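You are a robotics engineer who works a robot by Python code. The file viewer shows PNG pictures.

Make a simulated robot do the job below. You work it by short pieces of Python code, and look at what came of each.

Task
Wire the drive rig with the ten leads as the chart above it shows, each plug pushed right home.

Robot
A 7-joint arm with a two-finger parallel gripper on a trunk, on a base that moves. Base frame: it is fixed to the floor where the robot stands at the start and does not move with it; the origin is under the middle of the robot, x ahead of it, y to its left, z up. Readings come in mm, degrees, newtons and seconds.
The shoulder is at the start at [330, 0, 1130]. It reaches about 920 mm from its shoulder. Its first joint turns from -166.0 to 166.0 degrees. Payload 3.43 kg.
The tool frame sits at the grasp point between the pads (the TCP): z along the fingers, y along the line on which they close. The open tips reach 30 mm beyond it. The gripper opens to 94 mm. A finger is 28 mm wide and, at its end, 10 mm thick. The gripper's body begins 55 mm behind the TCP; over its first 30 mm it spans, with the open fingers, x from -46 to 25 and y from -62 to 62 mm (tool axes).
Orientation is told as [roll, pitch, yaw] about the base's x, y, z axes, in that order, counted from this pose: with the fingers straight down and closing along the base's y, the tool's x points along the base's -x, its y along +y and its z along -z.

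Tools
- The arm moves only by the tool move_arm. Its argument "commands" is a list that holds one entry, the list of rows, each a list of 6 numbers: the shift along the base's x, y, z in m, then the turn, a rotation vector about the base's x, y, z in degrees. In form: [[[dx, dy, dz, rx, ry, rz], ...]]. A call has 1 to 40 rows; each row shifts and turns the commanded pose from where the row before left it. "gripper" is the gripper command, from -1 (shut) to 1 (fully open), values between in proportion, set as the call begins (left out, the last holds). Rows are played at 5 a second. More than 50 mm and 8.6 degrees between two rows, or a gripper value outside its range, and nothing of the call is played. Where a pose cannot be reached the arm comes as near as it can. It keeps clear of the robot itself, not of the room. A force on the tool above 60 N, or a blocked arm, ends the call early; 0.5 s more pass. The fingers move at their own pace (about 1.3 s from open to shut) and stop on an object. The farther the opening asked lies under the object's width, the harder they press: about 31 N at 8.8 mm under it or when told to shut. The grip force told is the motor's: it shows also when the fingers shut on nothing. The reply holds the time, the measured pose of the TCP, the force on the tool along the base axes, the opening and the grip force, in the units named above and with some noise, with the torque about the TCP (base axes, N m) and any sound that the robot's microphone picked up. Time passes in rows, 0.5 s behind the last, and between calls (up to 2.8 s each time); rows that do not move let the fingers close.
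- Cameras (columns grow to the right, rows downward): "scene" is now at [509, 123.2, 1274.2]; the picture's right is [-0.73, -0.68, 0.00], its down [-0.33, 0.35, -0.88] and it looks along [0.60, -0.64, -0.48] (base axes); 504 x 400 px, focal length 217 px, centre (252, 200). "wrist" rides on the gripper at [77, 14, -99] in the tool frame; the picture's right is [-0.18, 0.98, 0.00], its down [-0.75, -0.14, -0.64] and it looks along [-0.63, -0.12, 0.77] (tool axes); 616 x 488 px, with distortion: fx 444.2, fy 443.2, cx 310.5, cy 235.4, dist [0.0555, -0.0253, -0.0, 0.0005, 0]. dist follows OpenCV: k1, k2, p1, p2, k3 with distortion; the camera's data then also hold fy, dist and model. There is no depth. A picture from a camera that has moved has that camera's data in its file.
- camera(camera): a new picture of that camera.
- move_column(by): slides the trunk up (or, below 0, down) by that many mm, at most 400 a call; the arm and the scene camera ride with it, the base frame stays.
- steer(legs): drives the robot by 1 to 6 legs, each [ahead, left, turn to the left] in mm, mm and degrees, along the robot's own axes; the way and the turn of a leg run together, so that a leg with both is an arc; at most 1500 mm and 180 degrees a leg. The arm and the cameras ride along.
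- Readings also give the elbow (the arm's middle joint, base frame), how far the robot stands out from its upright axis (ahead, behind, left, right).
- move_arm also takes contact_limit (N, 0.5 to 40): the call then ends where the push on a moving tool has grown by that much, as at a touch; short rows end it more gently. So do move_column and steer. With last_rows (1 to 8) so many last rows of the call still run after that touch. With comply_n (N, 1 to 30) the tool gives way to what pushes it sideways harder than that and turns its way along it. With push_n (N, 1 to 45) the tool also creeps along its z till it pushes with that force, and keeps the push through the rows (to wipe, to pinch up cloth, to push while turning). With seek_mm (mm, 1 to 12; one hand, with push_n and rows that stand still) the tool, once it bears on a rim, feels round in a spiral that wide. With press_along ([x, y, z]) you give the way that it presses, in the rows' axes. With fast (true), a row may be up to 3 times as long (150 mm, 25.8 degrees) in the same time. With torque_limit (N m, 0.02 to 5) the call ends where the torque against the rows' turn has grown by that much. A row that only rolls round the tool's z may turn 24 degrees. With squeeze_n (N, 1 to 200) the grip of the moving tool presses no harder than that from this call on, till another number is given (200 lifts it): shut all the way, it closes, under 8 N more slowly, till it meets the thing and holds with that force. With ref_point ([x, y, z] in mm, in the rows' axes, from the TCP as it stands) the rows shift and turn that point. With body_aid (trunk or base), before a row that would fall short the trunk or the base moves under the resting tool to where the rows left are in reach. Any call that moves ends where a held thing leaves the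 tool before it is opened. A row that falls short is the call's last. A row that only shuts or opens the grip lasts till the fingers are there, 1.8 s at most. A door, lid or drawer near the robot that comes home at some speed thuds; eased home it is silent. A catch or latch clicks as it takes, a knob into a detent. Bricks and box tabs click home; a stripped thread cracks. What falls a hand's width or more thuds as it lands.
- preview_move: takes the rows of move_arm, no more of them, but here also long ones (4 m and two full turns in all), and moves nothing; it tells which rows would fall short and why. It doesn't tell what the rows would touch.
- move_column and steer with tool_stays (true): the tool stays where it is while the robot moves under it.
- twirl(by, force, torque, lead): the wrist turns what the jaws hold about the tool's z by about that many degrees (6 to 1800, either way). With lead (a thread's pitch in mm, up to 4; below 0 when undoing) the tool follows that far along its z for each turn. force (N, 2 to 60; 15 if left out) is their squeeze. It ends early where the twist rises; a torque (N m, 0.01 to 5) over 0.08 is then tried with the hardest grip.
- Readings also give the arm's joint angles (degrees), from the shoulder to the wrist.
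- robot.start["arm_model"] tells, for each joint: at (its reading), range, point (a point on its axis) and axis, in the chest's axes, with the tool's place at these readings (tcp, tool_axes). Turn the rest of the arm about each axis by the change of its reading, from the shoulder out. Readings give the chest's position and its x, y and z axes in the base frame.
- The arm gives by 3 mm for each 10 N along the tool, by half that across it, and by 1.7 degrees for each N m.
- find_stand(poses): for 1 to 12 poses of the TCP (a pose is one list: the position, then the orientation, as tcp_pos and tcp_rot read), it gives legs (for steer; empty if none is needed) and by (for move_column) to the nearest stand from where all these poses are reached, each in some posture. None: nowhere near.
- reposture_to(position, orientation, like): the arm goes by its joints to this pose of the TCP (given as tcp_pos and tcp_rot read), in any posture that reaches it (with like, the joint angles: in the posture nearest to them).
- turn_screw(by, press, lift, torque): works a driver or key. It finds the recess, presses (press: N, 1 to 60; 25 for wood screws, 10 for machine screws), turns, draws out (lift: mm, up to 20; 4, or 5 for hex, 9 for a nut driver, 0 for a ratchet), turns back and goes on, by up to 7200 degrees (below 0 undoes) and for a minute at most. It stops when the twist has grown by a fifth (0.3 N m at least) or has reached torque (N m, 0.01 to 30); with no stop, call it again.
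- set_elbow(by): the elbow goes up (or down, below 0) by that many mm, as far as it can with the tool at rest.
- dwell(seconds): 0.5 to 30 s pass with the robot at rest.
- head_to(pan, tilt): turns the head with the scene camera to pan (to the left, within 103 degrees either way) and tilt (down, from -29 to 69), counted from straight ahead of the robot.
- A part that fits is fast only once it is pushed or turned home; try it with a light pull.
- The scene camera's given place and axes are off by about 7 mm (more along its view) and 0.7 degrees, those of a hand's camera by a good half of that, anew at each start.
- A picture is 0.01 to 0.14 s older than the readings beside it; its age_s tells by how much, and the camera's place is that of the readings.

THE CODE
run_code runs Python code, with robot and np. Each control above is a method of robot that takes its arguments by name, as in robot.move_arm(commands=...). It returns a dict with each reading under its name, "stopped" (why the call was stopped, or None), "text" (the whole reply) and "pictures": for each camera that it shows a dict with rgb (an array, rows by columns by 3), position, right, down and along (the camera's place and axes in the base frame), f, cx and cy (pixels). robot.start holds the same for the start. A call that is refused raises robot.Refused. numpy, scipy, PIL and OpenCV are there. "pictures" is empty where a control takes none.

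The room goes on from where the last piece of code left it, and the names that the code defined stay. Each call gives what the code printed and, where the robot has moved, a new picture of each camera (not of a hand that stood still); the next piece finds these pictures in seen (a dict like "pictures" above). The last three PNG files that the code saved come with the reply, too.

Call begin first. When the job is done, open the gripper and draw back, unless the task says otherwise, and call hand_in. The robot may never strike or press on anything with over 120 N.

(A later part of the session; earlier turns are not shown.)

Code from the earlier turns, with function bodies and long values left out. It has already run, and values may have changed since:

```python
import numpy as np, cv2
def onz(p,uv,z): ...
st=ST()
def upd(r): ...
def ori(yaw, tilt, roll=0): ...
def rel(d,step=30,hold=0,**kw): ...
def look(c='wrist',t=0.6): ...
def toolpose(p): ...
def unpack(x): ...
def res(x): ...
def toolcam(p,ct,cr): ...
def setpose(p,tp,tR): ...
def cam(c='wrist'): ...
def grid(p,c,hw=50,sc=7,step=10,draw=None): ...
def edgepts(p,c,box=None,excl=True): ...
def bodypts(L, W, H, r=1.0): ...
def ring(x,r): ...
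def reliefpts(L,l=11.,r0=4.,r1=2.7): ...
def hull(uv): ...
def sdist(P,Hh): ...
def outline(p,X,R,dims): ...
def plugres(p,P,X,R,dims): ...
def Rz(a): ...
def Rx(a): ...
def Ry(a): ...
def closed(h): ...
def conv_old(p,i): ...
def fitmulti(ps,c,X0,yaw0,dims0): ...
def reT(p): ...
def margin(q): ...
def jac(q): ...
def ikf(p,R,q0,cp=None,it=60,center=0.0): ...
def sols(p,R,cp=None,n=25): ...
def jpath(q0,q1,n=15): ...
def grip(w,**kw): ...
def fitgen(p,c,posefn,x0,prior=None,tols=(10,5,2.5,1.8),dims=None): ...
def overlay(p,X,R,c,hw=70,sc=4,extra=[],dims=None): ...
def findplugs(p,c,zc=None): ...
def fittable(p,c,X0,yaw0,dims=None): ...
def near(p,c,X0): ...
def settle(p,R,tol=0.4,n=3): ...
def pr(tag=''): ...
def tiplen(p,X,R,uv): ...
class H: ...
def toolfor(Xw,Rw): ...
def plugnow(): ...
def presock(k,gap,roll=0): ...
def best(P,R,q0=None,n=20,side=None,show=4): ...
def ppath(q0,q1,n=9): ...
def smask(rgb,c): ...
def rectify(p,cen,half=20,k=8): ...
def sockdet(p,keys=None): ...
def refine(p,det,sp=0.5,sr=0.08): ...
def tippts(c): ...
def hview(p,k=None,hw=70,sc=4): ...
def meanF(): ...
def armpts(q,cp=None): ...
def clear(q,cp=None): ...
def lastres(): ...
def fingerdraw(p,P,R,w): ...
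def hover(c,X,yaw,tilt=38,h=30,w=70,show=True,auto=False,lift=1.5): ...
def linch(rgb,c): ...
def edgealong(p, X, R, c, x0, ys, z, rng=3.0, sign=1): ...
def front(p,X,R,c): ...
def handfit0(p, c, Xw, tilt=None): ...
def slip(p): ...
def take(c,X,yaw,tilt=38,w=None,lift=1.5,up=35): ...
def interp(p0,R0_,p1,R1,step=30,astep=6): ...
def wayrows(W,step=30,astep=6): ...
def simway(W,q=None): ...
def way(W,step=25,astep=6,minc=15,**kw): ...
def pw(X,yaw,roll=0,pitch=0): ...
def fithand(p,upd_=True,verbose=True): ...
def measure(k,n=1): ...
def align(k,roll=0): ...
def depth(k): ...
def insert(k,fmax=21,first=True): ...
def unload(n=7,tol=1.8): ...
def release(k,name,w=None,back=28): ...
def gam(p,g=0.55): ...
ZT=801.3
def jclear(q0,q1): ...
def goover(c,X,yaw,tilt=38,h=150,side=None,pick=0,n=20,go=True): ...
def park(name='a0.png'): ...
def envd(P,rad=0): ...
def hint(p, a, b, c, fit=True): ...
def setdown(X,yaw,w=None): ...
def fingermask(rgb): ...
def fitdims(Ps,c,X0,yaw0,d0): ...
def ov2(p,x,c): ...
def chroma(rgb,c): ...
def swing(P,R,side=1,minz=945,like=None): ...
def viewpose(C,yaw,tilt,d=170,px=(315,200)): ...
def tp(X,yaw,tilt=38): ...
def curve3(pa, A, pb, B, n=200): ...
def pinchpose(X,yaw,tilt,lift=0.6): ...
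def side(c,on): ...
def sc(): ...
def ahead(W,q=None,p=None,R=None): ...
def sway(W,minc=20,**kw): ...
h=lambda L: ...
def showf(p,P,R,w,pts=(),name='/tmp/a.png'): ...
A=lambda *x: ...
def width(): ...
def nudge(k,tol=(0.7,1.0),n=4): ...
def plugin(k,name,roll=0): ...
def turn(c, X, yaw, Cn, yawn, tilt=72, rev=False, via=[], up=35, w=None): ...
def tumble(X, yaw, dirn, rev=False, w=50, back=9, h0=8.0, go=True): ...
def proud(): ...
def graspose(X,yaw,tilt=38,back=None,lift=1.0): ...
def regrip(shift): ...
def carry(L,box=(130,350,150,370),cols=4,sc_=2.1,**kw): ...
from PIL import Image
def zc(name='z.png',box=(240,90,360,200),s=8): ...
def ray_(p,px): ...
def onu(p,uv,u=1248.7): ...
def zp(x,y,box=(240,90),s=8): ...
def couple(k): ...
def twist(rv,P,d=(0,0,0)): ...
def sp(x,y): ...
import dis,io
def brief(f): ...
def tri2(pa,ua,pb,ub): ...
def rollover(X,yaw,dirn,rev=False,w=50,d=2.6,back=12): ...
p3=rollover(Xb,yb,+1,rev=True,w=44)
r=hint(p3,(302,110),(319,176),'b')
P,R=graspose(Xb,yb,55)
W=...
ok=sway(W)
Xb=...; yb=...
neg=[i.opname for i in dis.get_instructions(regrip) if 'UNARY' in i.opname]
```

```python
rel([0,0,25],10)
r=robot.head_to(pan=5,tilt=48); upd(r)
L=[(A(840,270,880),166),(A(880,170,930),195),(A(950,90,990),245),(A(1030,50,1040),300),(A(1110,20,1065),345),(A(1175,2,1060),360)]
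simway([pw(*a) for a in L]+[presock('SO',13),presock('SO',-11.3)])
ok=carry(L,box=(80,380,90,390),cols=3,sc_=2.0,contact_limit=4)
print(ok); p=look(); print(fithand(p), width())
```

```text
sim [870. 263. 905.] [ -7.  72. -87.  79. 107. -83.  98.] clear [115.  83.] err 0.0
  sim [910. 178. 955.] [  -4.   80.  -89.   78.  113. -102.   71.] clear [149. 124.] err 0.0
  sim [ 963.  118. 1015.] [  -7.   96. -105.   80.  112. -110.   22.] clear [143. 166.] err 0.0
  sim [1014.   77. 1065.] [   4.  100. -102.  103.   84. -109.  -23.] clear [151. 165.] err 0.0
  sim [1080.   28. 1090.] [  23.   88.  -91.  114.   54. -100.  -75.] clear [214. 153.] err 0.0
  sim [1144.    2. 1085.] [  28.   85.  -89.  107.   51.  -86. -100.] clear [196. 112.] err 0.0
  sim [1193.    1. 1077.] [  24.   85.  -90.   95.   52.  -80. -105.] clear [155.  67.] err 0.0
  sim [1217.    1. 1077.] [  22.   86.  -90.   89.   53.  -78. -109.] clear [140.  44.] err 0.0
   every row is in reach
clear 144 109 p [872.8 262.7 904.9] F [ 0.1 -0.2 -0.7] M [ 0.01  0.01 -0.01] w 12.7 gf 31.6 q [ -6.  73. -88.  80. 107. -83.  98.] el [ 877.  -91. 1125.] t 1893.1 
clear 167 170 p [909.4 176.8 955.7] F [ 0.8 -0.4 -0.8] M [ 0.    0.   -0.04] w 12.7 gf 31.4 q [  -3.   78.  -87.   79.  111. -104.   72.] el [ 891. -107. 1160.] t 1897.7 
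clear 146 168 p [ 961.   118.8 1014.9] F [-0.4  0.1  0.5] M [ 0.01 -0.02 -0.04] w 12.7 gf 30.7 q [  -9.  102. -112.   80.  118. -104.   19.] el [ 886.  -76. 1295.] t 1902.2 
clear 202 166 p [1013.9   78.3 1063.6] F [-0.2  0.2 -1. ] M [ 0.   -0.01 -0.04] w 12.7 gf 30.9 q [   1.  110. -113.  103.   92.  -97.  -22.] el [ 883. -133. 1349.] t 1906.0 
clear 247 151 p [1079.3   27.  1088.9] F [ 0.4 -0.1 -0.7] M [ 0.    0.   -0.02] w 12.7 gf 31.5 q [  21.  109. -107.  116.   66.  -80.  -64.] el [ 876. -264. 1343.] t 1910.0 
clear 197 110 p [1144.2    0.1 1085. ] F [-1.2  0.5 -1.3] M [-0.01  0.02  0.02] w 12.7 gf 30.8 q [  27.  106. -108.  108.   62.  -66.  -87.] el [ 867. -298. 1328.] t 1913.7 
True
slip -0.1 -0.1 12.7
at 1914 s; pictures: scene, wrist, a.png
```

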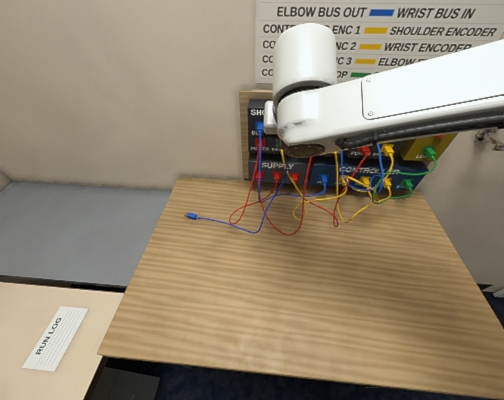

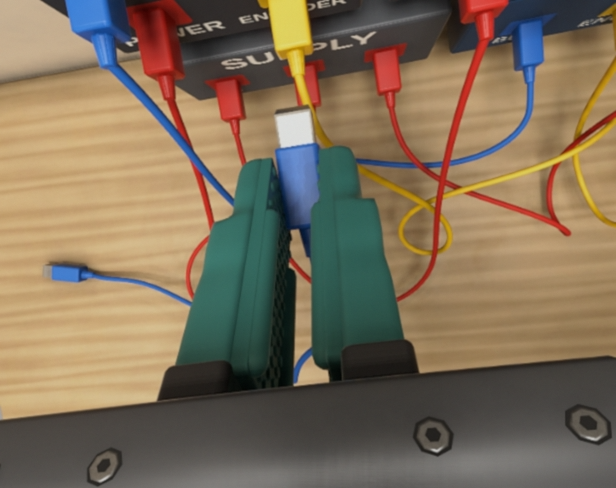

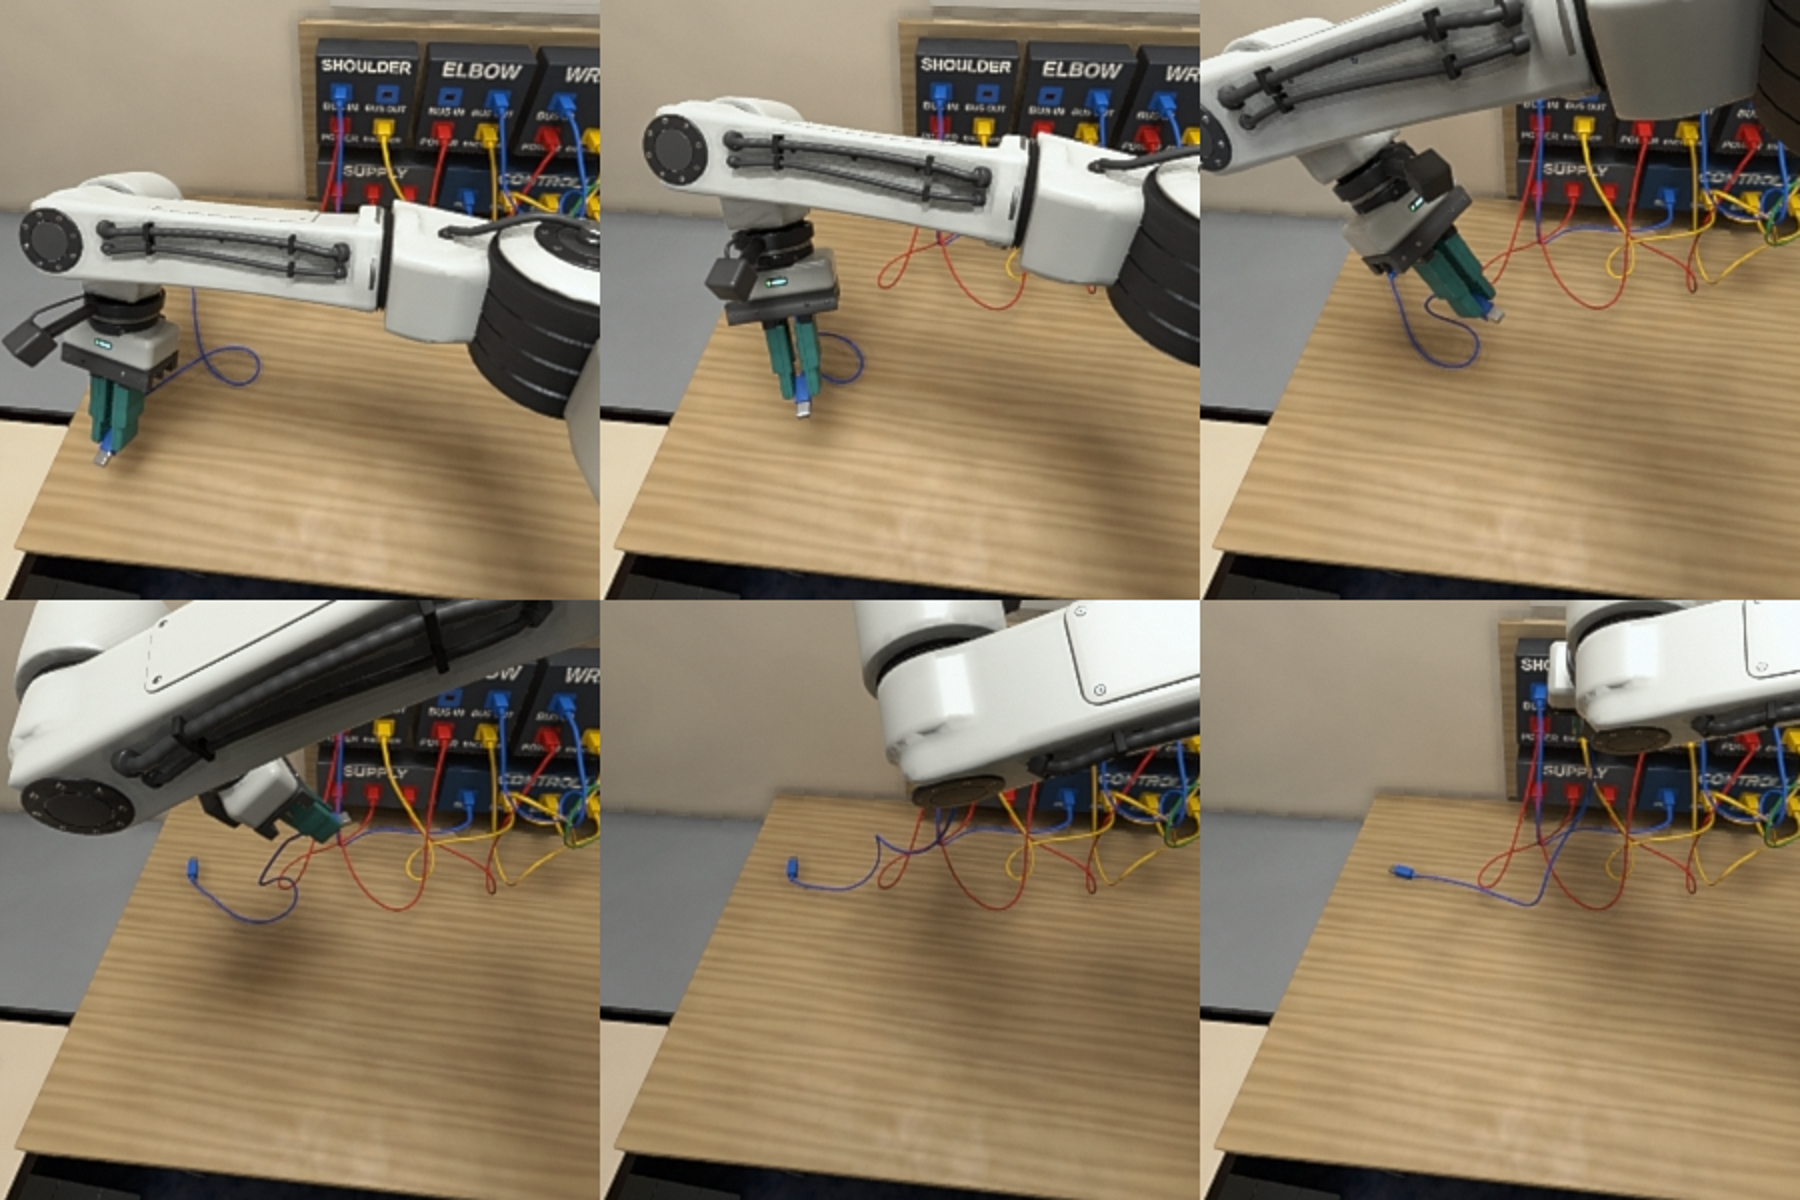

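```python
sway([presock('SO',28)],step=10,contact_limit=4)
ok=align('SO',0); print(ok)
if not ok: ok=nudge('SO'); q_,d_,Rw=measure('SO'); H.d=d_
if ok:
    rel([0,0,0.8])
    r=insert('SO'); print(r)
pr(); p=zc()
```

```text
clear 167 81 p [1179.1    2.3 1079.4] F [ 0.3  0.3 -0.1] M [ 0.02  0.01 -0.03] w 12.7 gf 31.4 q [  24.  105. -109.  100.   64.  -63.  -92.] el [ 875. -281. 1319.] t 1916.1 
clear 155 68 p [1191.9    2.7 1075.7] F [ 0.2 -0.9 -0.2] M [-0.01  0.01 -0.01] w 12.7 gf 30.5 q [  23.  104. -109.   97.   64.  -62.  -94.] el [ 882. -276. 1313.] t 1916.9 
slip -0.1 seen {'SO': [-0.1, 1.3]} corr [-0.34 -0.06 -0.09] tip-sock [-14.34   0.46  -0.76] ypr [ 0.1 -0.2 -0.2]
slip -0.1 seen {'SO': [-0.1, 1.2], 'EI': [0.8, 1.7]} corr [-0.35 -0.02  0.03] tip-sock [-9.76  0.25  0.54] ypr [ 0.1 -0.2 -0.2]
slip -0.1 seen {'SO': [-0.6, 3.2], 'EI': [1.3, 3.2]} corr [-0.8   0.18  0.06] tip-sock [-7.38 -0.53 -0.25] ypr [0.1 0.3 0.2]
clear [151.  61.] [-0.04  0.24 -0.15]
True
   [-1.3 -0.5  1.6] [ 0.3 -0.1 -0.2]  
   [-0.1  1.2  1.3] [-0.9 -0.2  1.2]  
   [0.3 1.1 0.6] [-1.6  0.7  1.2]  
   [ 2.2 -0.2  0.5] [-3.3  0.1  3.2]  
   [ 4.8 -0.6  1.2] [-2.8 -0.3  0.9]  
   [ 5.  -0.6  1.3] [-4.  -0.2 -0. ]  
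   [5.8 1.6 2. ] [-6.5 -0.8  0.2]  
   [6.3 1.6 2. ] [-8.9 -1.8  1.4]  
   [ 6.7 -0.9  1.6] [-10.6  -1.1   0.3]  
   [10.3  0.3  1.7] [-9.  -0.4  0.6] snap 
   [11.3  0.2  2. ] [-8.9 -0.2 -0.2]  
   [11.8  0.4  1.9] [-10.7  -0.8  -0.2]  
   [12.   0.4  1.7] [-15.3  -1.4   0. ]  
   [12.1  0.4  1.7] [-18.4  -1.9   0.1]  
home
 p [1219.3    2.2 1079.9] F [-18.1  -1.2   0.6] M [ 0.    0.4  -0.05] w 12.7 gf 31.3 q [  20.  103. -108.   89.   68.  -62. -100.] el [ 888. -259. 1305.] t 1934.4
at 1935 s; pictures: scene, wrist, a0.png, z.png
```

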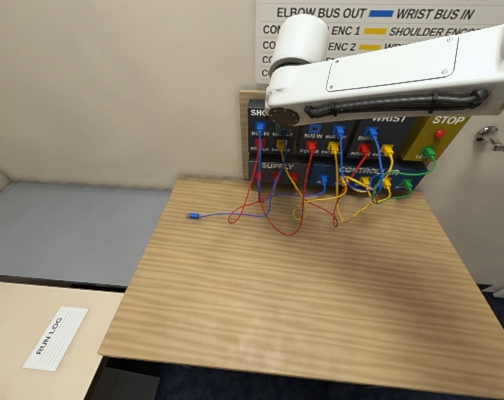

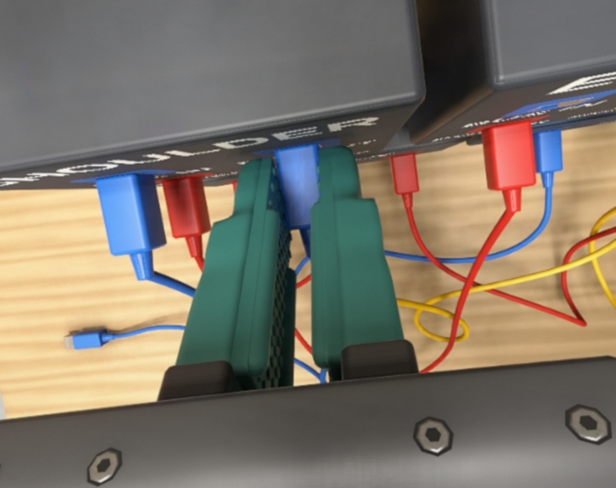

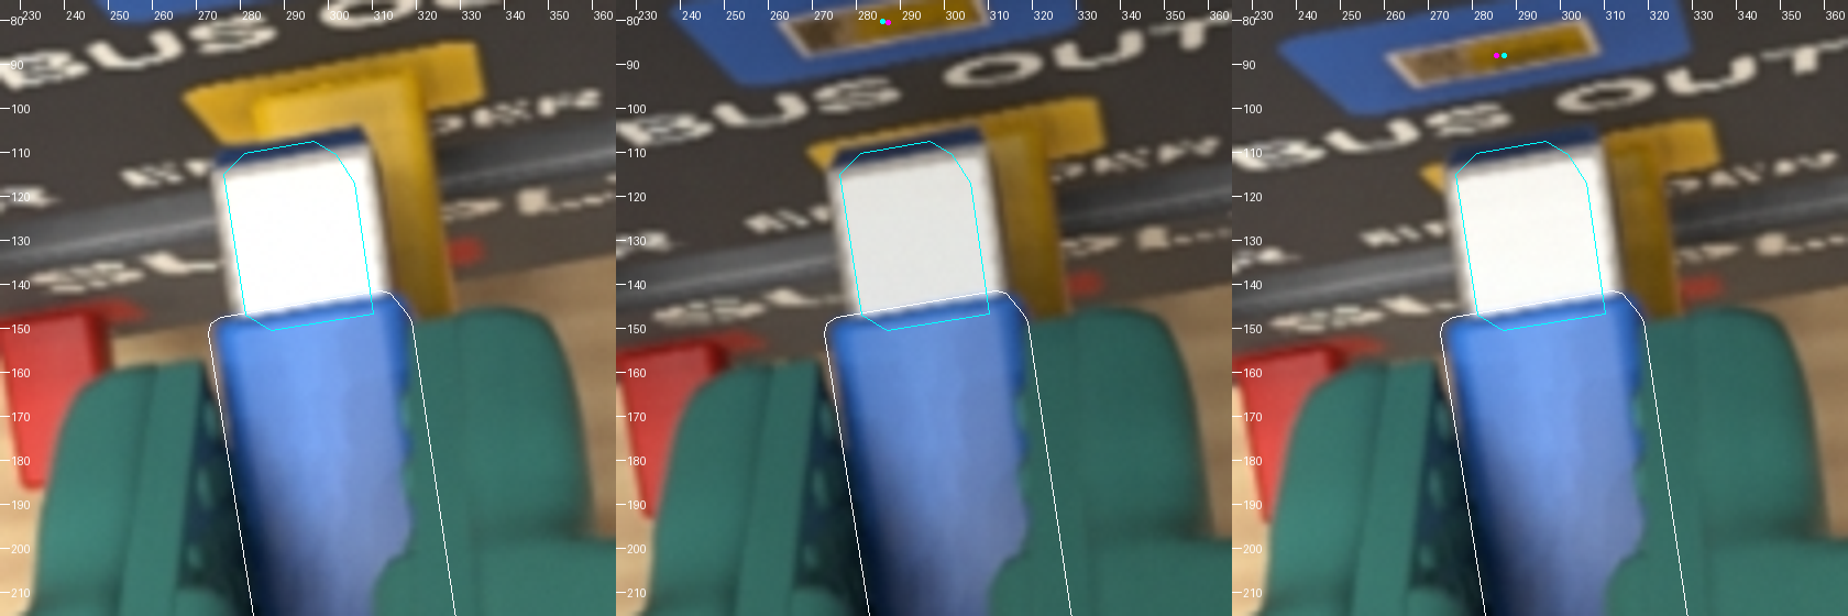

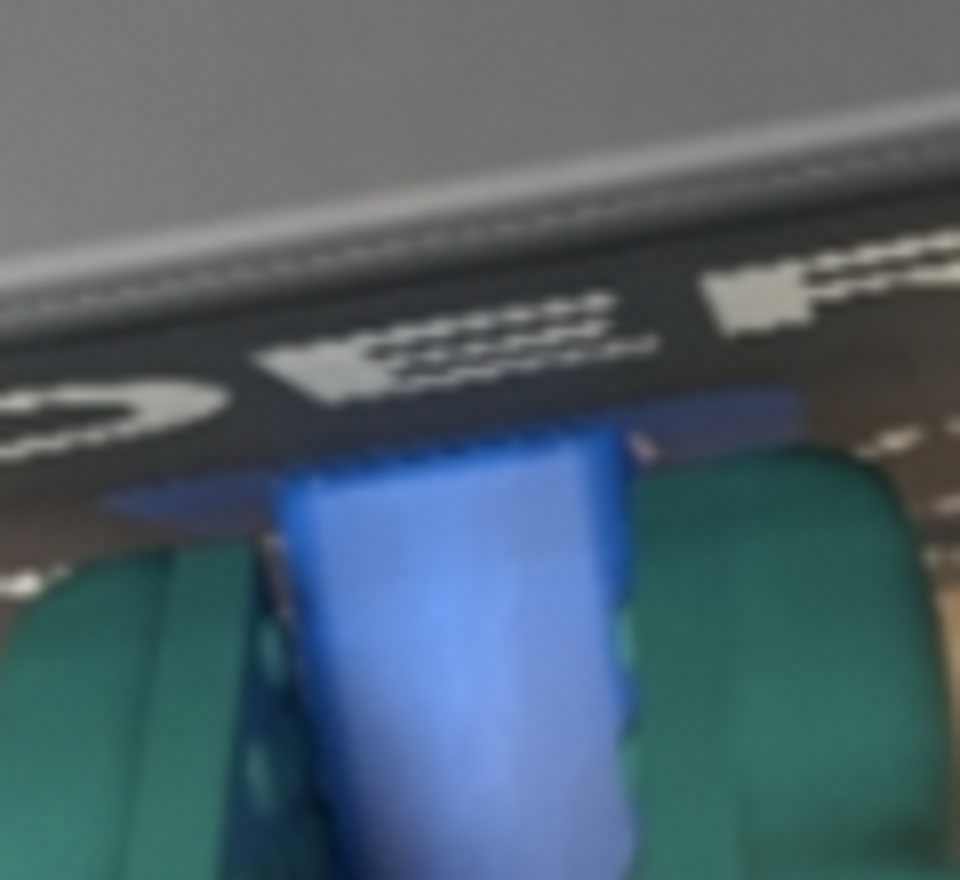

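```python
release('SO','B3')
rel([-50,0,35])
grip(70)
W=[(A(1090,100,1090),ori(0,58)),viewpose(A(1130,180,ZT),0,60,d=330)]
print(W[-1][0]); ok=sway(W,hold=1)
p1=look()
Image.fromarray(p1['rgb']).resize((1232,976),Image.BICUBIC).save('z.png')
```

```text
unloaded [-0.9  0.7  0.8]
slip 0.0 seen {} corr [0. 0. 0.] tip-sock [11.74  0.36  1.2 ] ypr [-0.2  0.4  0.3]
body front to plate 0.44
 p [1206.1    0.4 1104.9] F [0.4 0.  0. ] M [-0.02  0.    0.02] w 25.0 gf 0.0 q [  22.  106. -107.   93.   69.  -63.  -98.] el [ 881. -267. 1327.] t 1942.4 
[1136.25  165.95 1010.33]
clear 236 146 p [1090.3   99.9 1089.1] F [ 0.3  0.  -0.1] M [ 0.01 -0.02  0.01] w 69.6 gf 0.1 q [  15.  105. -104.  108.   67.  -75.  -80.] el [ 890. -226. 1322.] t 1946.2 
clear 162 66 p [1135.4  165.3 1007.9] F [ 0.6  0.1 -1.2] M [0.01 0.01 0.04] w 69.6 gf 0.0 q [   2.   95. -109.   86.   65.  -71.  -87.] el [ 906. -143. 1256.] t 1947.5
at 1948 s; pictures: scene, wrist, a1.png, z.png
```

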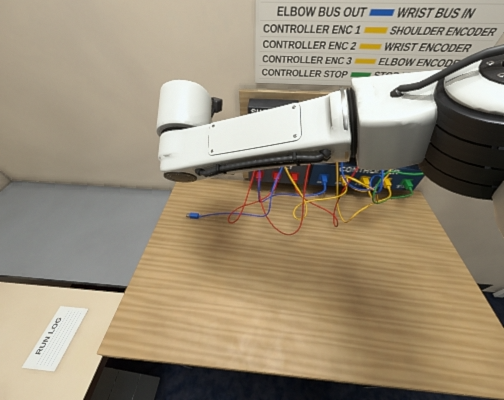

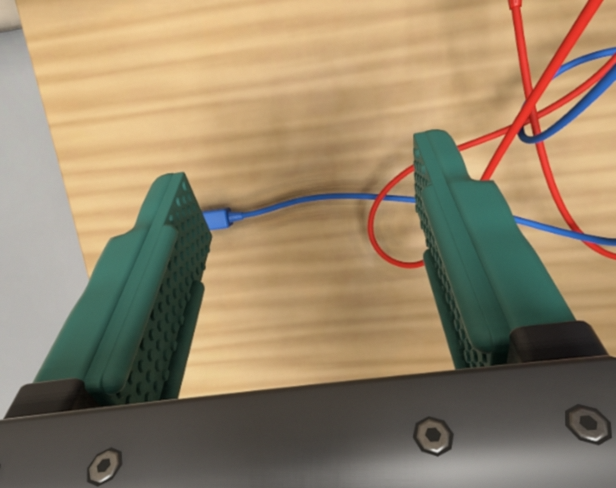

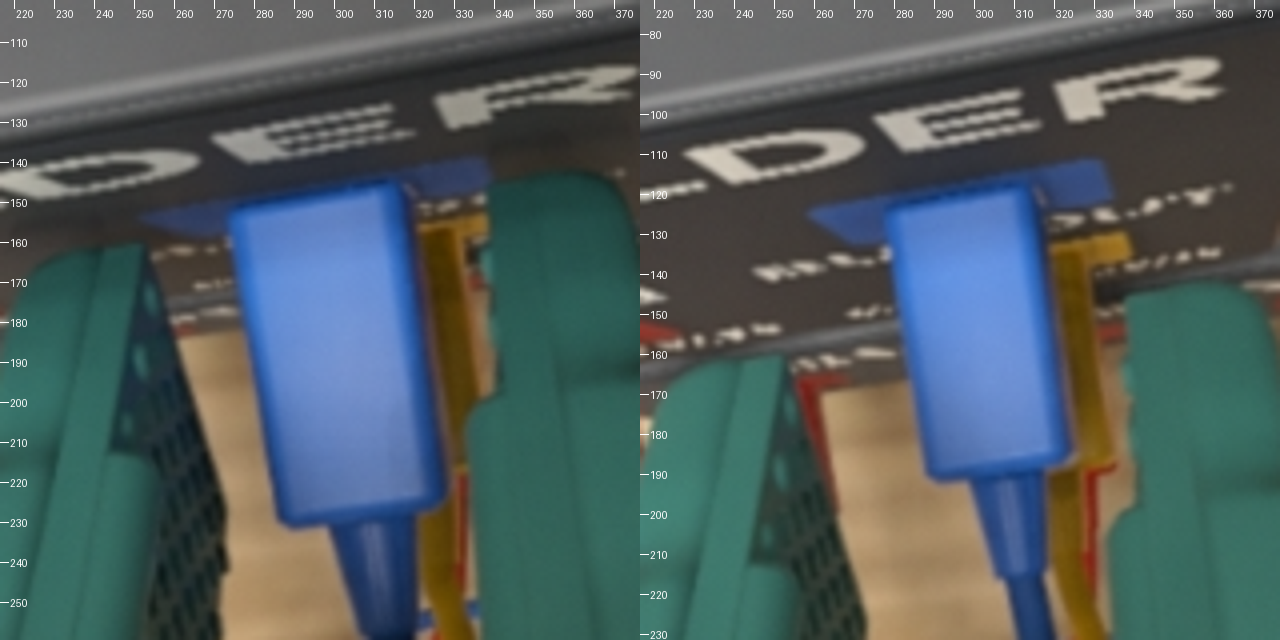

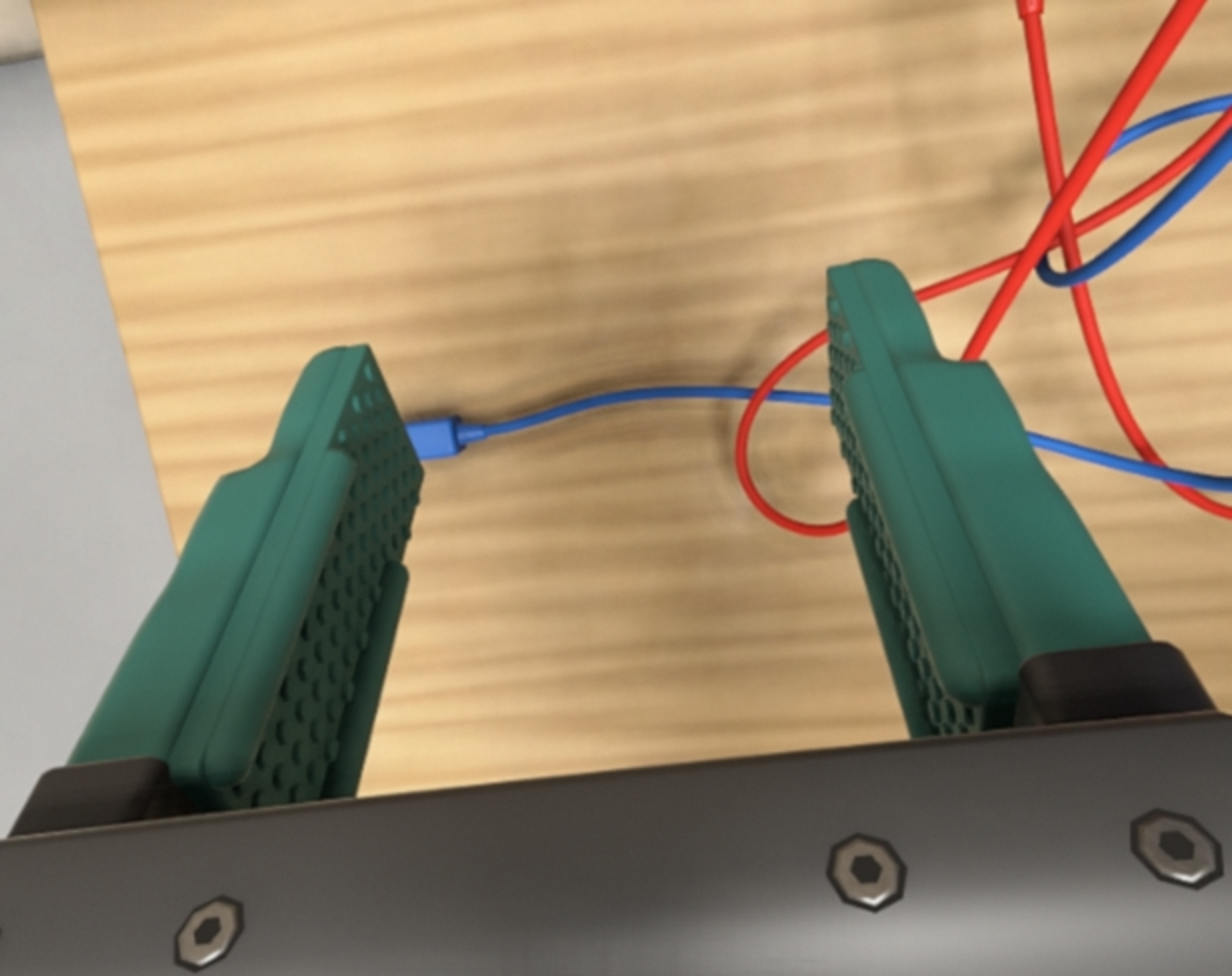

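```python
Xg=onz(p1,(200,221),ZT+10); print(Xg)
W=[(A(1110,230,990),ori(-30,72)),(A(1125,245,930),ori(-90,80))]
simway(W); ok=sway(W,hold=1)
p=look()
Image.fromarray(p['rgb']).resize((1232,976),Image.BICUBIC).save('z.png')
```

```text
[1127.21  262.98  811.3 ]
  sim [1110.  230.  990.] [ -16.   90. -104.   60.   80.  -84.  -72.] clear [110.  71.] err 0.0
  sim [1125.  245.  930.] [ -33.   83. -100.   19.   90.  -85.  -37.] clear [ 94. 102.] err 28.0
   would fall short: row 9, 10, 11, 12, 13 (row 9: the arm is stretched; short by 4.0 mm and 3.0 degrees; no clear posture reaches the last pose from here; it does with the base 71.0 mm ahead and 71.0 to the left; it does with the tool turned by [13.0, -27.0, 4.0] degrees about the base axes; with body_aid the robot looks for a place from which the rows are in reach)
clear 106 107 p [1111.9  230.7  990.8] F [ 0.7 -0.1  1.1] M [0.01 0.01 0.  ] w 69.6 gf 0.1 q [ -16.   90. -103.   58.   79.  -84.  -72.] el [ 877.  -29. 1228.] t 1949.8 
NOT PLAYED would fall short: row 5, 6, 7, 8 (row 5: the arm is stretched; short by 7.0 mm and 7.0 degrees; no clear posture reaches the last pose from here; it does with the base 71.0 mm ahead and 71.0 to the left; it does with the tool turned by [13.0, -27.0, 4.0] degrees about the base axes; with body_aid the robot looks for a place from which the rows are in reach)
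at 1950 s; pictures: scene, wrist, z.png
```

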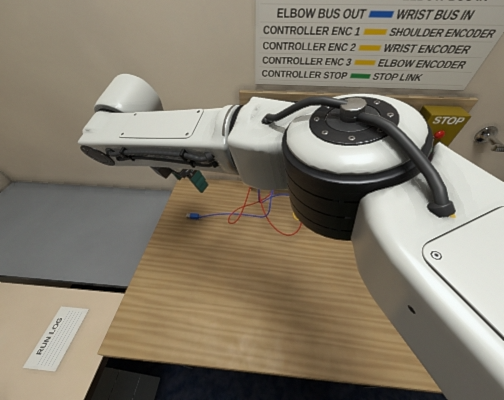

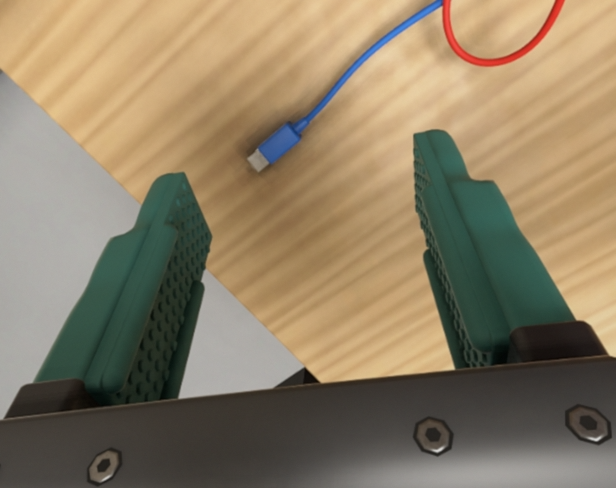

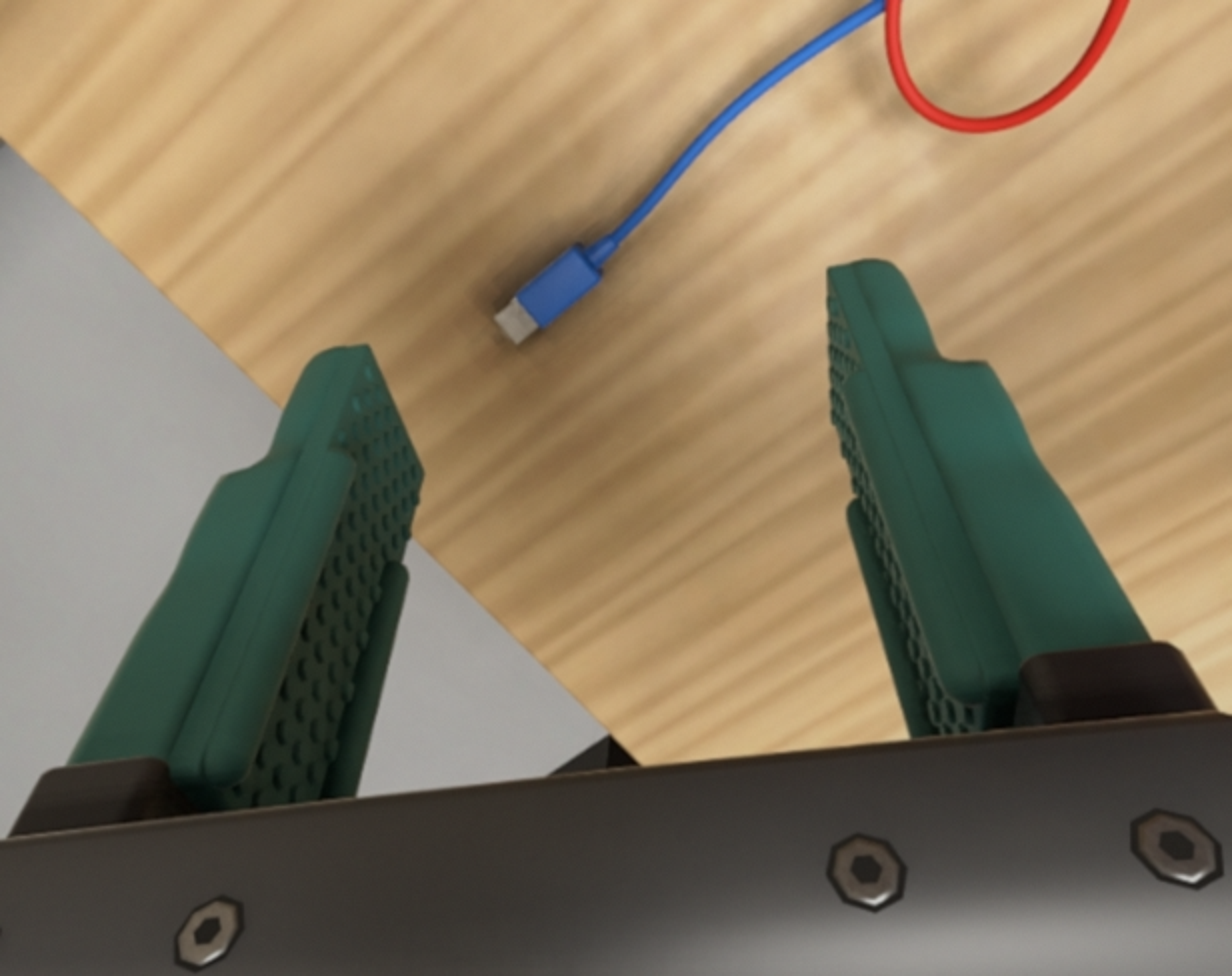

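```python
for s in (False,True):
    side('b',s); r=hint(p,(294,130),(264,157),'b')
Xb,yb=r[0],r[1]
for t in (50,56,62):
  for dy in (0,-15):
    P,R=graspose(Xb,yb+dy,t)
    print('tilt',t,dy,P.round(0))
    S=sols(P,R,n=40)
    for q in S[:6]:
        a=armpts(q,None)
        print('   ',np.round(q),np.round(clear(q)), np.round(a[2][5]))
print(st.q, st.cp)
```

```text
hint [1126.4  267.6  808. ] 91.0 26.8
fit [1125.4  267.1  808. ] 91.7 0.58 122
hint [1126.5  267.3  808.9] 91.0 26.7
fit [1127.   266.7  808.9] 89.2 0.57 180
tilt 50 0 [1127.  234.  834.]
    [  -6.   75. -102.   47.  120.  -41.  127.] [26. 45.] [1125.  103.  991.]
    [-35.  56.  20.  37.  21. -76. 110.] [32. 45.] [1125.  103.  991.]
    [ -42.   72.  114.   45.  129.   70. -112.] [53. 45.] [1125.  103.  991.]
    [ -10.   69. -114.   21.  -29.   48.  -84.] [43. 45.] [1125.  103.  991.]
    [-37.  73.  89.  19. -42. -65.  94.] [46. 45.] [1125.  103.  991.]
    [  -9.   74. -133.   28.   -7.   43.  -89.] [49. 45.] [1125.  103.  991.]
tilt 50 -15 [1118.  236.  834.]
    [-51.  74.  98.  43. -43. -63.  96.] [95. 45.] [1082.  109.  991.]
    [  -1.   71. -110.   41.  -53.   32.  -54.] [62. 45.] [1082.  109.  991.]
    [ -1.  61. -77.  39. -88.  44. -49.] [53. 45.] [1082.  109.  991.]
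    [ -13.   47.  -21.   42. -133.   61.  -55.] [62. 45.] [1082.  109.  991.]
    [ -53.   75.  117.   62.  137.   65. -109.] [79. 45.] [1082.  109.  991.]
    [-18.  43. -27.  61.  40. -67. 146.] [66. 45.] [1082.  109.  991.]
tilt 56 0 [1127.  236.  834.]
    [-18.  55. -35.  43.  54. -70. 129.] [33. 53.] [1125.  121. 1004.]
    [  -9.   77. -105.   45.  117.  -44.  132.] [32. 53.] [1125.  121. 1004.]
    [ -43.   72.  108.   43.  127.   70. -106.] [76. 53.] [1125.  121. 1004.]
    [-10.  61. -63.  46.  74. -61. 135.] [36. 53.] [1125.  121. 1004.]
    [-34.  58.  15.  33.  18. -75. 114.] [30. 53.] [1125.  121. 1004.]
    [-38.  65.  43.  25.  -5. -72. 106.] [32. 53.] [1125.  121. 1004.]
tilt 56 -15 [1119.  237.  834.]
    [-50.  61.  58.  44. -17. -72. 115.] [74. 53.] [1087.  127. 1004.]
    [-50.  75.  98.  38. -52. -61. 103.] [80. 53.] [1087.  127. 1004.]
    [ -4.  69. -97.  36. -72.  42. -46.] [36. 53.] [1087.  127. 1004.]
    [ -12.   52.  -30.   38. -131.   62.  -50.] [42. 53.] [1087.  127. 1004.]
    [ -53.   75.  114.   60.  130.   64. -103.] [92. 53.] [1087.  127. 1004.]
    [-20.  46. -28.  58.  38. -70. 148.] [69. 53.] [1087.  127. 1004.]
tilt 62 0 [1127.  238.  835.]
    [-17.  60. -52.  40.  63. -68. 134.] [46. 61.] [1125.  142. 1016.]
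    [ -42.   75.  112.   41.  115.   67. -102.] [67. 61.] [1125.  142. 1016.]
    [-12.  75. -99.  42. 106. -50. 137.] [49. 61.] [1125.  142. 1016.]
    [-34.  70.  29.  11.  -1. -66. 113.] [43. 61.] [1125.  142. 1016.]
tilt 62 -15 [1119.  239.  835.]
    [-52.  74. 109.  56. 125.  64. -94.] [110.  61.] [1093.  146. 1016.]
    [-49.  68.  72.  34. -38. -67. 116.] [72. 61.] [1093.  146. 1016.]
    [ -14.   57.  -36.   32. -130.   64.  -47.] [33. 61.] [1093.  146. 1016.]
    [  -9.   72. -103.   30.  -67.   46.  -45.] [30. 61.] [1093.  146. 1016.]
    [-48.  77. 104.  30. -68. -58. 111.] [73. 61.] [1093.  146. 1016.]
    [-26.  49. -19.  51.  30. -74. 147.] [76. 61.] [1093.  146. 1016.]
[ -16.4   89.9 -103.4   58.4   79.2  -83.8  -72.1] [ 530.94 -169.97 1237.5 ]
at 1950 s; pictures: none, as the robot has not moved
```

```python
P,R=graspose(Xb,yb,62)
W=[(A(1020,190,985),ori(-70,82)),(A(1000,180,975),ori(-130,78)),(A(1010,190,965),ori(-185,68)),(A(1060,225,945),ori(-230,62)),(A(1115,242,905),ori(-265,62)),(P+[0,3,42],R)]
simway(W+[(P,R)])
```

```text
sim [1020.  190.  985.] [ -3.  89. -97.  84.  86. -91. -22.] clear [113. 113.] err 0.0
  sim [1000.  180.  975.] [ -4.  87. -95.  80.  95. -95.  35.] clear [159. 161.] err 0.0
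  sim [1010.  190.  965.] [ -4.  84. -90.  67. 106. -92.  77.] clear [124. 121.] err 0.0
  sim [1060.  225.  945.] [ -4.  81. -88.  59. 107. -76. 110.] clear [70. 89.] err 0.0
  sim [1115.  242.  905.] [ -5.  78. -93.  55.  99. -58. 141.] clear [65. 65.] err 0.0
  sim [1127.  241.  877.] [ -7.  76. -94.  51.  98. -55. 144.] clear [54. 60.] err 0.0
  sim [1127.  238.  835.] [-11.  72. -92.  42.  98. -53. 138.] clear [49. 60.] err 0.0
   every row is in reach
at 1950 s; pictures: scene, wrist
```

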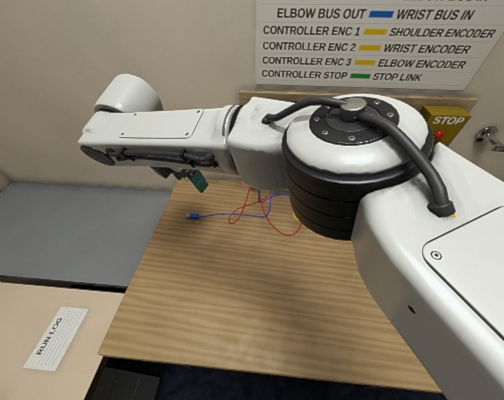

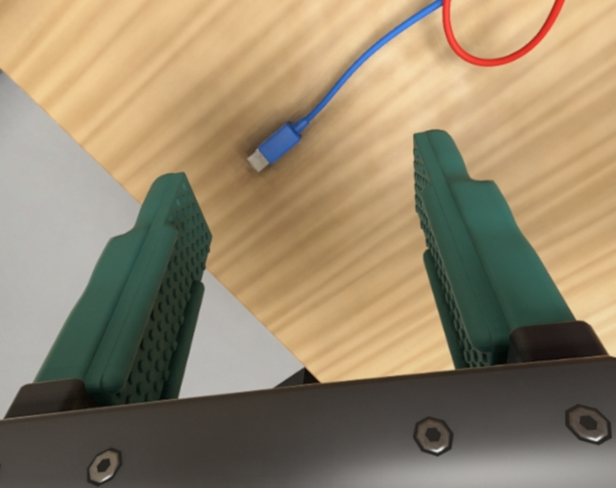

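```python
grip(50)
ok=sway(W)
if ok:
    Xb,yb=hover('b',Xb,yb,62,h=30,w=40); pr(); print(clear(st.q))
```

```text
clear 165 154 p [1019.3  189.6  987.9] F [-0.3  0.5  0.3] M [ 0.02 -0.03  0.02] w 49.8 gf 0.1 q [ -4.  90. -98.  84.  88. -89. -21.] el [ 901. -104. 1233.] t 1953.3 
clear 163 167 p [999.8 182.1 973.5] F [ 0.4 -0.6 -0.3] M [0.02 0.01 0.02] w 49.8 gf 0.1 q [ -4.  90. -97.  81.  98. -92.  35.] el [ 898. -105. 1224.] t 1956.0 
clear 125 122 p [1008.9  189.   966.2] F [ 0.2 -0.7 -0.1] M [-0.04 -0.01  0.02] w 49.8 gf 0.0 q [ -4.  88. -94.  68. 112. -90.  77.] el [ 896. -100. 1206.] t 1958.4 
clear 66 87 p [1062.2  225.4  944.6] F [ 0.  -0.3  0. ] M [ 0.04 -0.01 -0.01] w 49.8 gf 0.0 q [ -5.  84. -93.  58. 114. -74. 108.] el [ 895.  -97. 1186.] t 1960.4 
clear 66 65 p [1114.5  242.9  905.4] F [0.5 0.6 0.6] M [0.01 0.01 0.02] w 49.8 gf 0.1 q [  -6.   83. -100.   57.  107.  -54.  141.] el [ 894.  -94. 1179.] t 1962.1 
clear 50 58 p [1127.1  239.3  875.4] F [-0.2 -1.5 -0.2] M [ 0.03  0.04 -0.04] w 49.8 gf 0.1 q [  -8.   80. -100.   51.  105.  -52.  144.] el [ 887.  -80. 1157.] t 1962.9 
plug [1126.4  268.3  808.9] 88.9 0.51 254
 p [1125.1  238.9  865.2] F [ 0.2  0.2 -0.3] M [-0.02  0.    0.01] w 39.8 gf 0.0 q [  -8.   79. -101.   51.  104.  -51.  144.] el [ 885.  -79. 1155.] t 1964.1 
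(np.float64(50.76656366343182), np.float64(58.75063026396792))
at 1964 s; pictures: scene, wrist, a0.png
```

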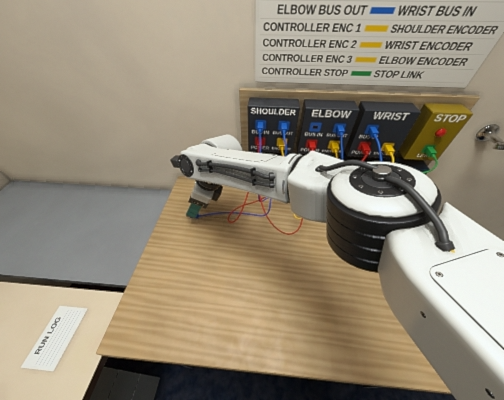

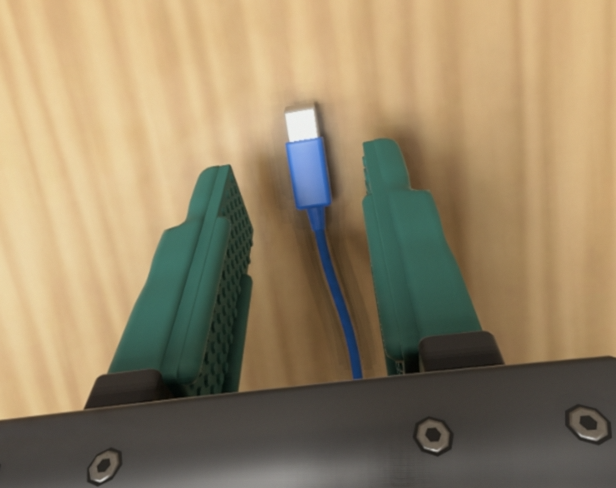

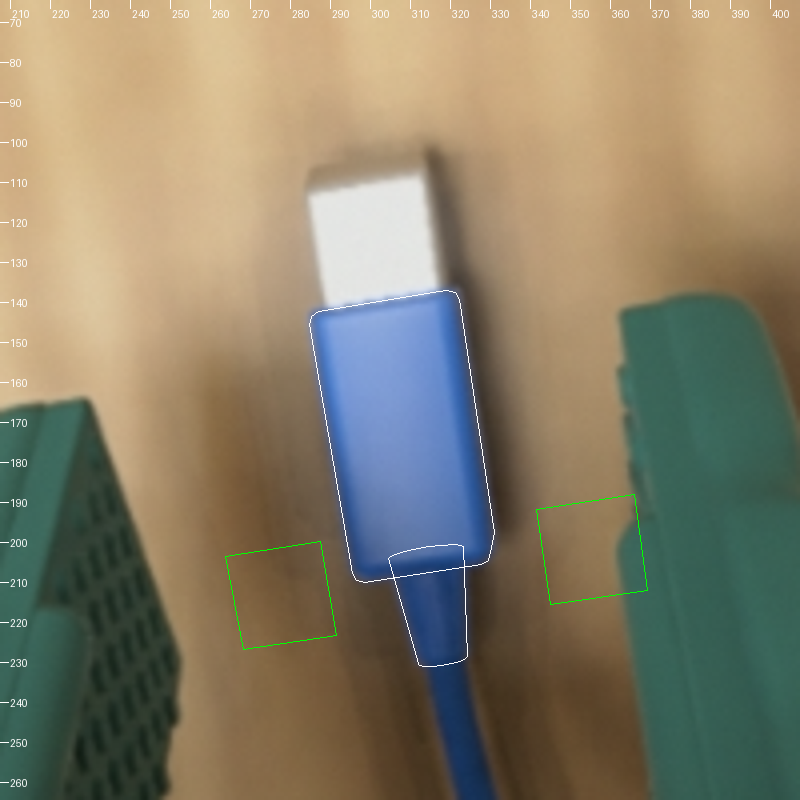

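```python
take('b',Xb,yb,62,w=22,up=15)
print(proud(), width()); pr(); print(clear(st.q))
L=[(A(1090,260,825),105),(A(1030,215,825),135),(A(975,150,835),160),(A(945,90,870),180),(A(950,30,950),215),(A(1000,-20,1020),265),(A(1060,-55,1055),315),(A(1120,-72,1068),350),(A(1175,-78,1060),360)]
simway([pw(*a) for a in L]+[presock('EI',13),presock('EI',-11.3)])
```

```text
plug [1126.5  268.4  808.9] 89.4 0.94 249
down p [1125.1  240.5  834.7] F [-0.2  0.  -0.1] M [0.01 0.01 0.02] w 21.7 gf 0.2 q [-11.  75. -98.  43. 104. -51. 139.] el [ 874.  -62. 1131.] t 1968.5 
shut p [1125.5  240.4  834.5] F [-0.6 -0.   0. ] M [-0.02  0.   -0.02] w 12.9 gf 31.5 q [-12.  75. -98.  43. 104. -51. 139.] el [ 871.  -60. 1132.] t 1970.8 
in hand [12.44 -0.35 35.35] edge 75
slip 0.0 1.7784926369011038 12.9
 p [1125.9  240.3  849.6] F [ 0.2 -0.3  0.1] M [-0.02 -0.02 -0.01] w 12.9 gf 30.8 q [ -10.   77. -101.   47.  106.  -51.  141.] el [ 880.  -69. 1145.] t 1972.3 
(np.float64(50.24910302738255), np.float64(61.55341718433446))
  sim [1097.  234.  851.] [ -8.  77. -98.  50. 108. -57. 126.] clear [51. 63.] err 0.0
  sim [1050.  196.  851.] [ -4.  76. -96.  56. 110. -71.  99.] clear [42. 68.] err 0.0
  sim [1001.  141.  861.] [  4.  78. -99.  71. 110. -79.  84.] clear [43. 79.] err 0.0
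  sim [972.  90. 896.] [  10.   82. -101.   84.  110.  -86.   73.] clear [60. 96.] err 0.0
  sim [972.  46. 976.] [  11.   91. -100.   92.  111. -100.   46.] clear [ 89. 105.] err 0.0
  sim [1002.    7. 1046.] [  13.  102. -101.  103.  100. -104.    3.] clear [136. 122.] err 0.0
  sim [1040.  -36. 1081.] [ 27. 101. -97. 118.  78. -99. -44.] clear [198. 142.] err 0.0
  sim [1093.  -68. 1094.] [ 37.  99. -94. 118.  68. -83. -86.] clear [227. 136.] err 0.0
  sim [1148.  -78. 1086.] [  37.   97.  -95.  107.   68.  -75. -104.] clear [183.  97.] err 0.0
  sim [1197.  -79. 1078.] [  32.   96.  -96.   95.   69.  -72. -111.] clear [140.  56.] err 0.0
  sim [1221.  -79. 1078.] [  29.   95.  -96.   88.   71.  -71. -115.] clear [116.  33.] err 0.0
at 1972 s; pictures: scene, wrist, a0.png
```

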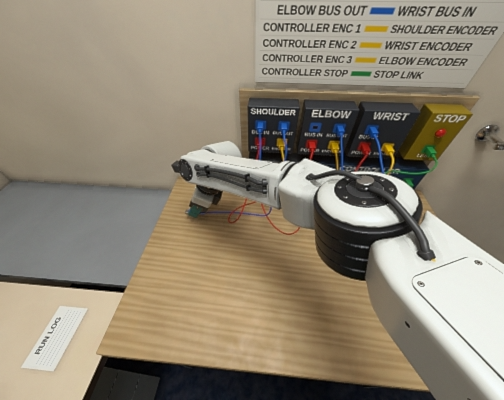

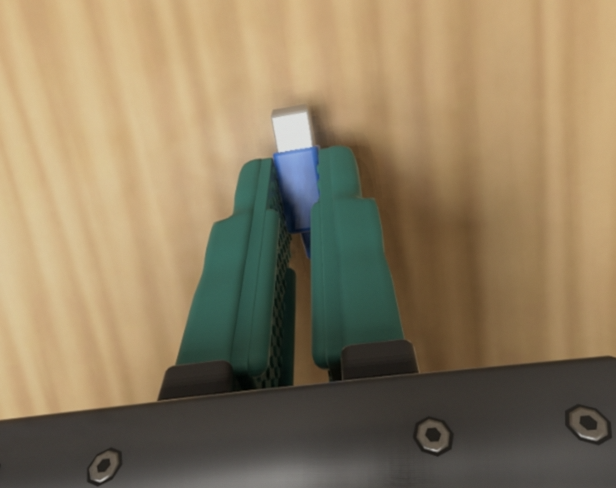

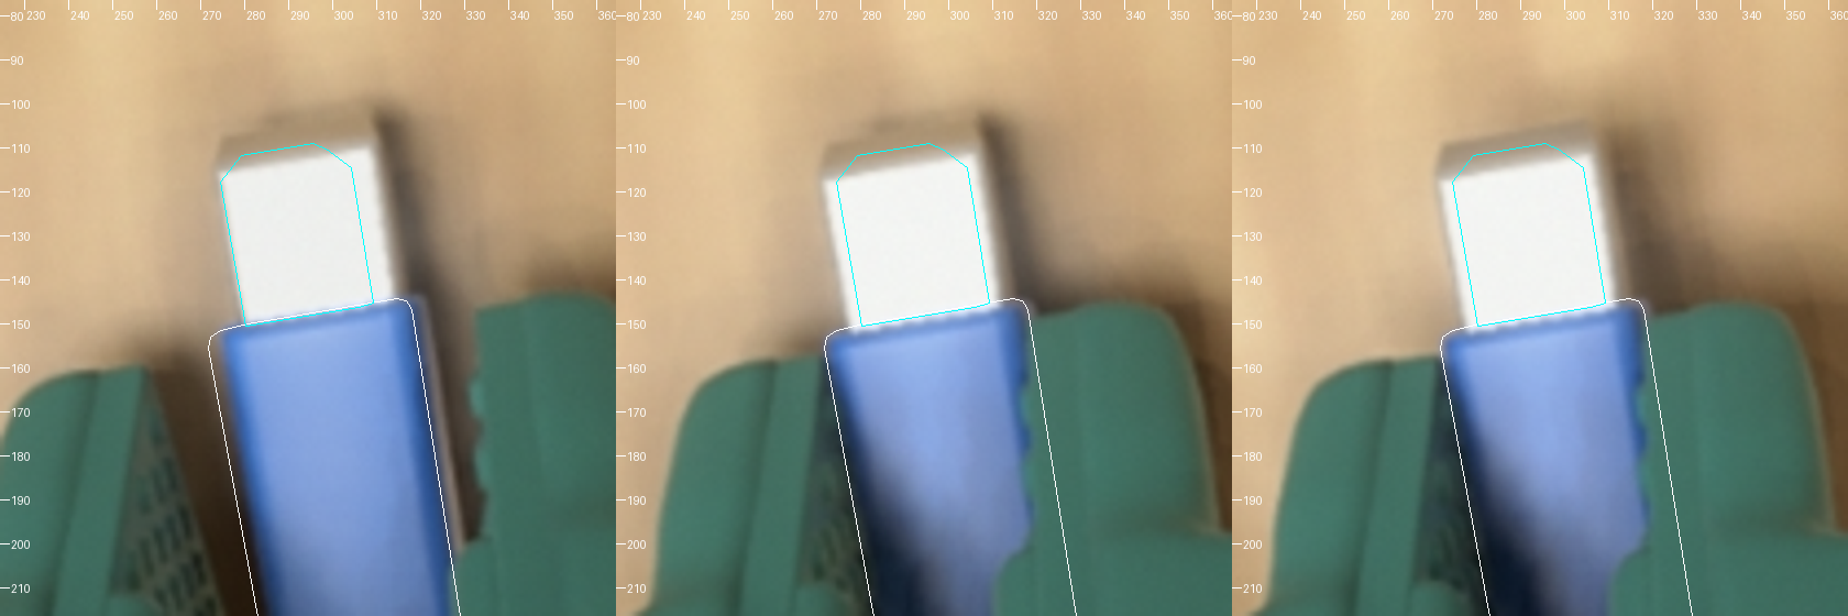

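```python
rel([0,0,-11],6); rel([0,0,-4.0],1.5,contact_limit=3); pr()
regrip(1.6)
rel([0,0,14],7)
L=[(A(1060,272,822),92),(A(995,250,822),105),(A(950,185,828),130),(A(930,110,860),165)]
ok=carry(L,box=(80,330,120,400),cols=2,sc_=2.6,contact_limit=4)
print(ok); p=look(); print(fithand(p), width())
```

```text
p [1126.2  239.7  834.2] F [-0.4  1.  -0.3] M [-0.02  0.02 -0.02] w 12.9 gf 30.9 q [-12.  76. -99.  43. 105. -51. 138.] el [ 875.  -58. 1133.] t 1974.1 
slid -3.5 4.8 0.7846645144005013 221
in hand [15.14 -0.35 36.43] edge 85
proud 4.6722353374212044 12.7
clear 104 71 p [1059.7  239.6  847. ] F [0.2 0.1 0.6] M [-0.01 -0.01 -0.02] w 12.7 gf 31.2 q [  -1.   81. -110.   72.   97.  -41.  158.] el [ 893. -125. 1164.] t 1982.8 
clear 129 74 p [1003.6  221.2  848. ] F [ 0.1 -0.2 -0.4] M [0.01 0.03 0.  ] w 12.7 gf 31.1 q [   4.   82. -111.   85.   98.  -43.  151.] el [ 898. -158. 1169.] t 1985.8 
clear 113 76 p [971.1 163.2 852. ] F [ 0.2  0.7 -0.2] M [-0.02  0.   -0.01] w 12.7 gf 30.9 q [  11.   81. -108.   89.  105.  -56.  121.] el [ 895. -198. 1164.] t 1988.9 
clear 93 110 p [957.8 102.3 884.6] F [-0.1  0.4  0.5] M [-0.03  0.01 -0.01] w 12.7 gf 30.7 q [  12.   82. -104.   88.  111.  -76.   87.] el [ 900. -207. 1180.] t 1992.2 
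True
slip 0.0 0.0 12.7
at 1993 s; pictures: scene, wrist, a.png
```

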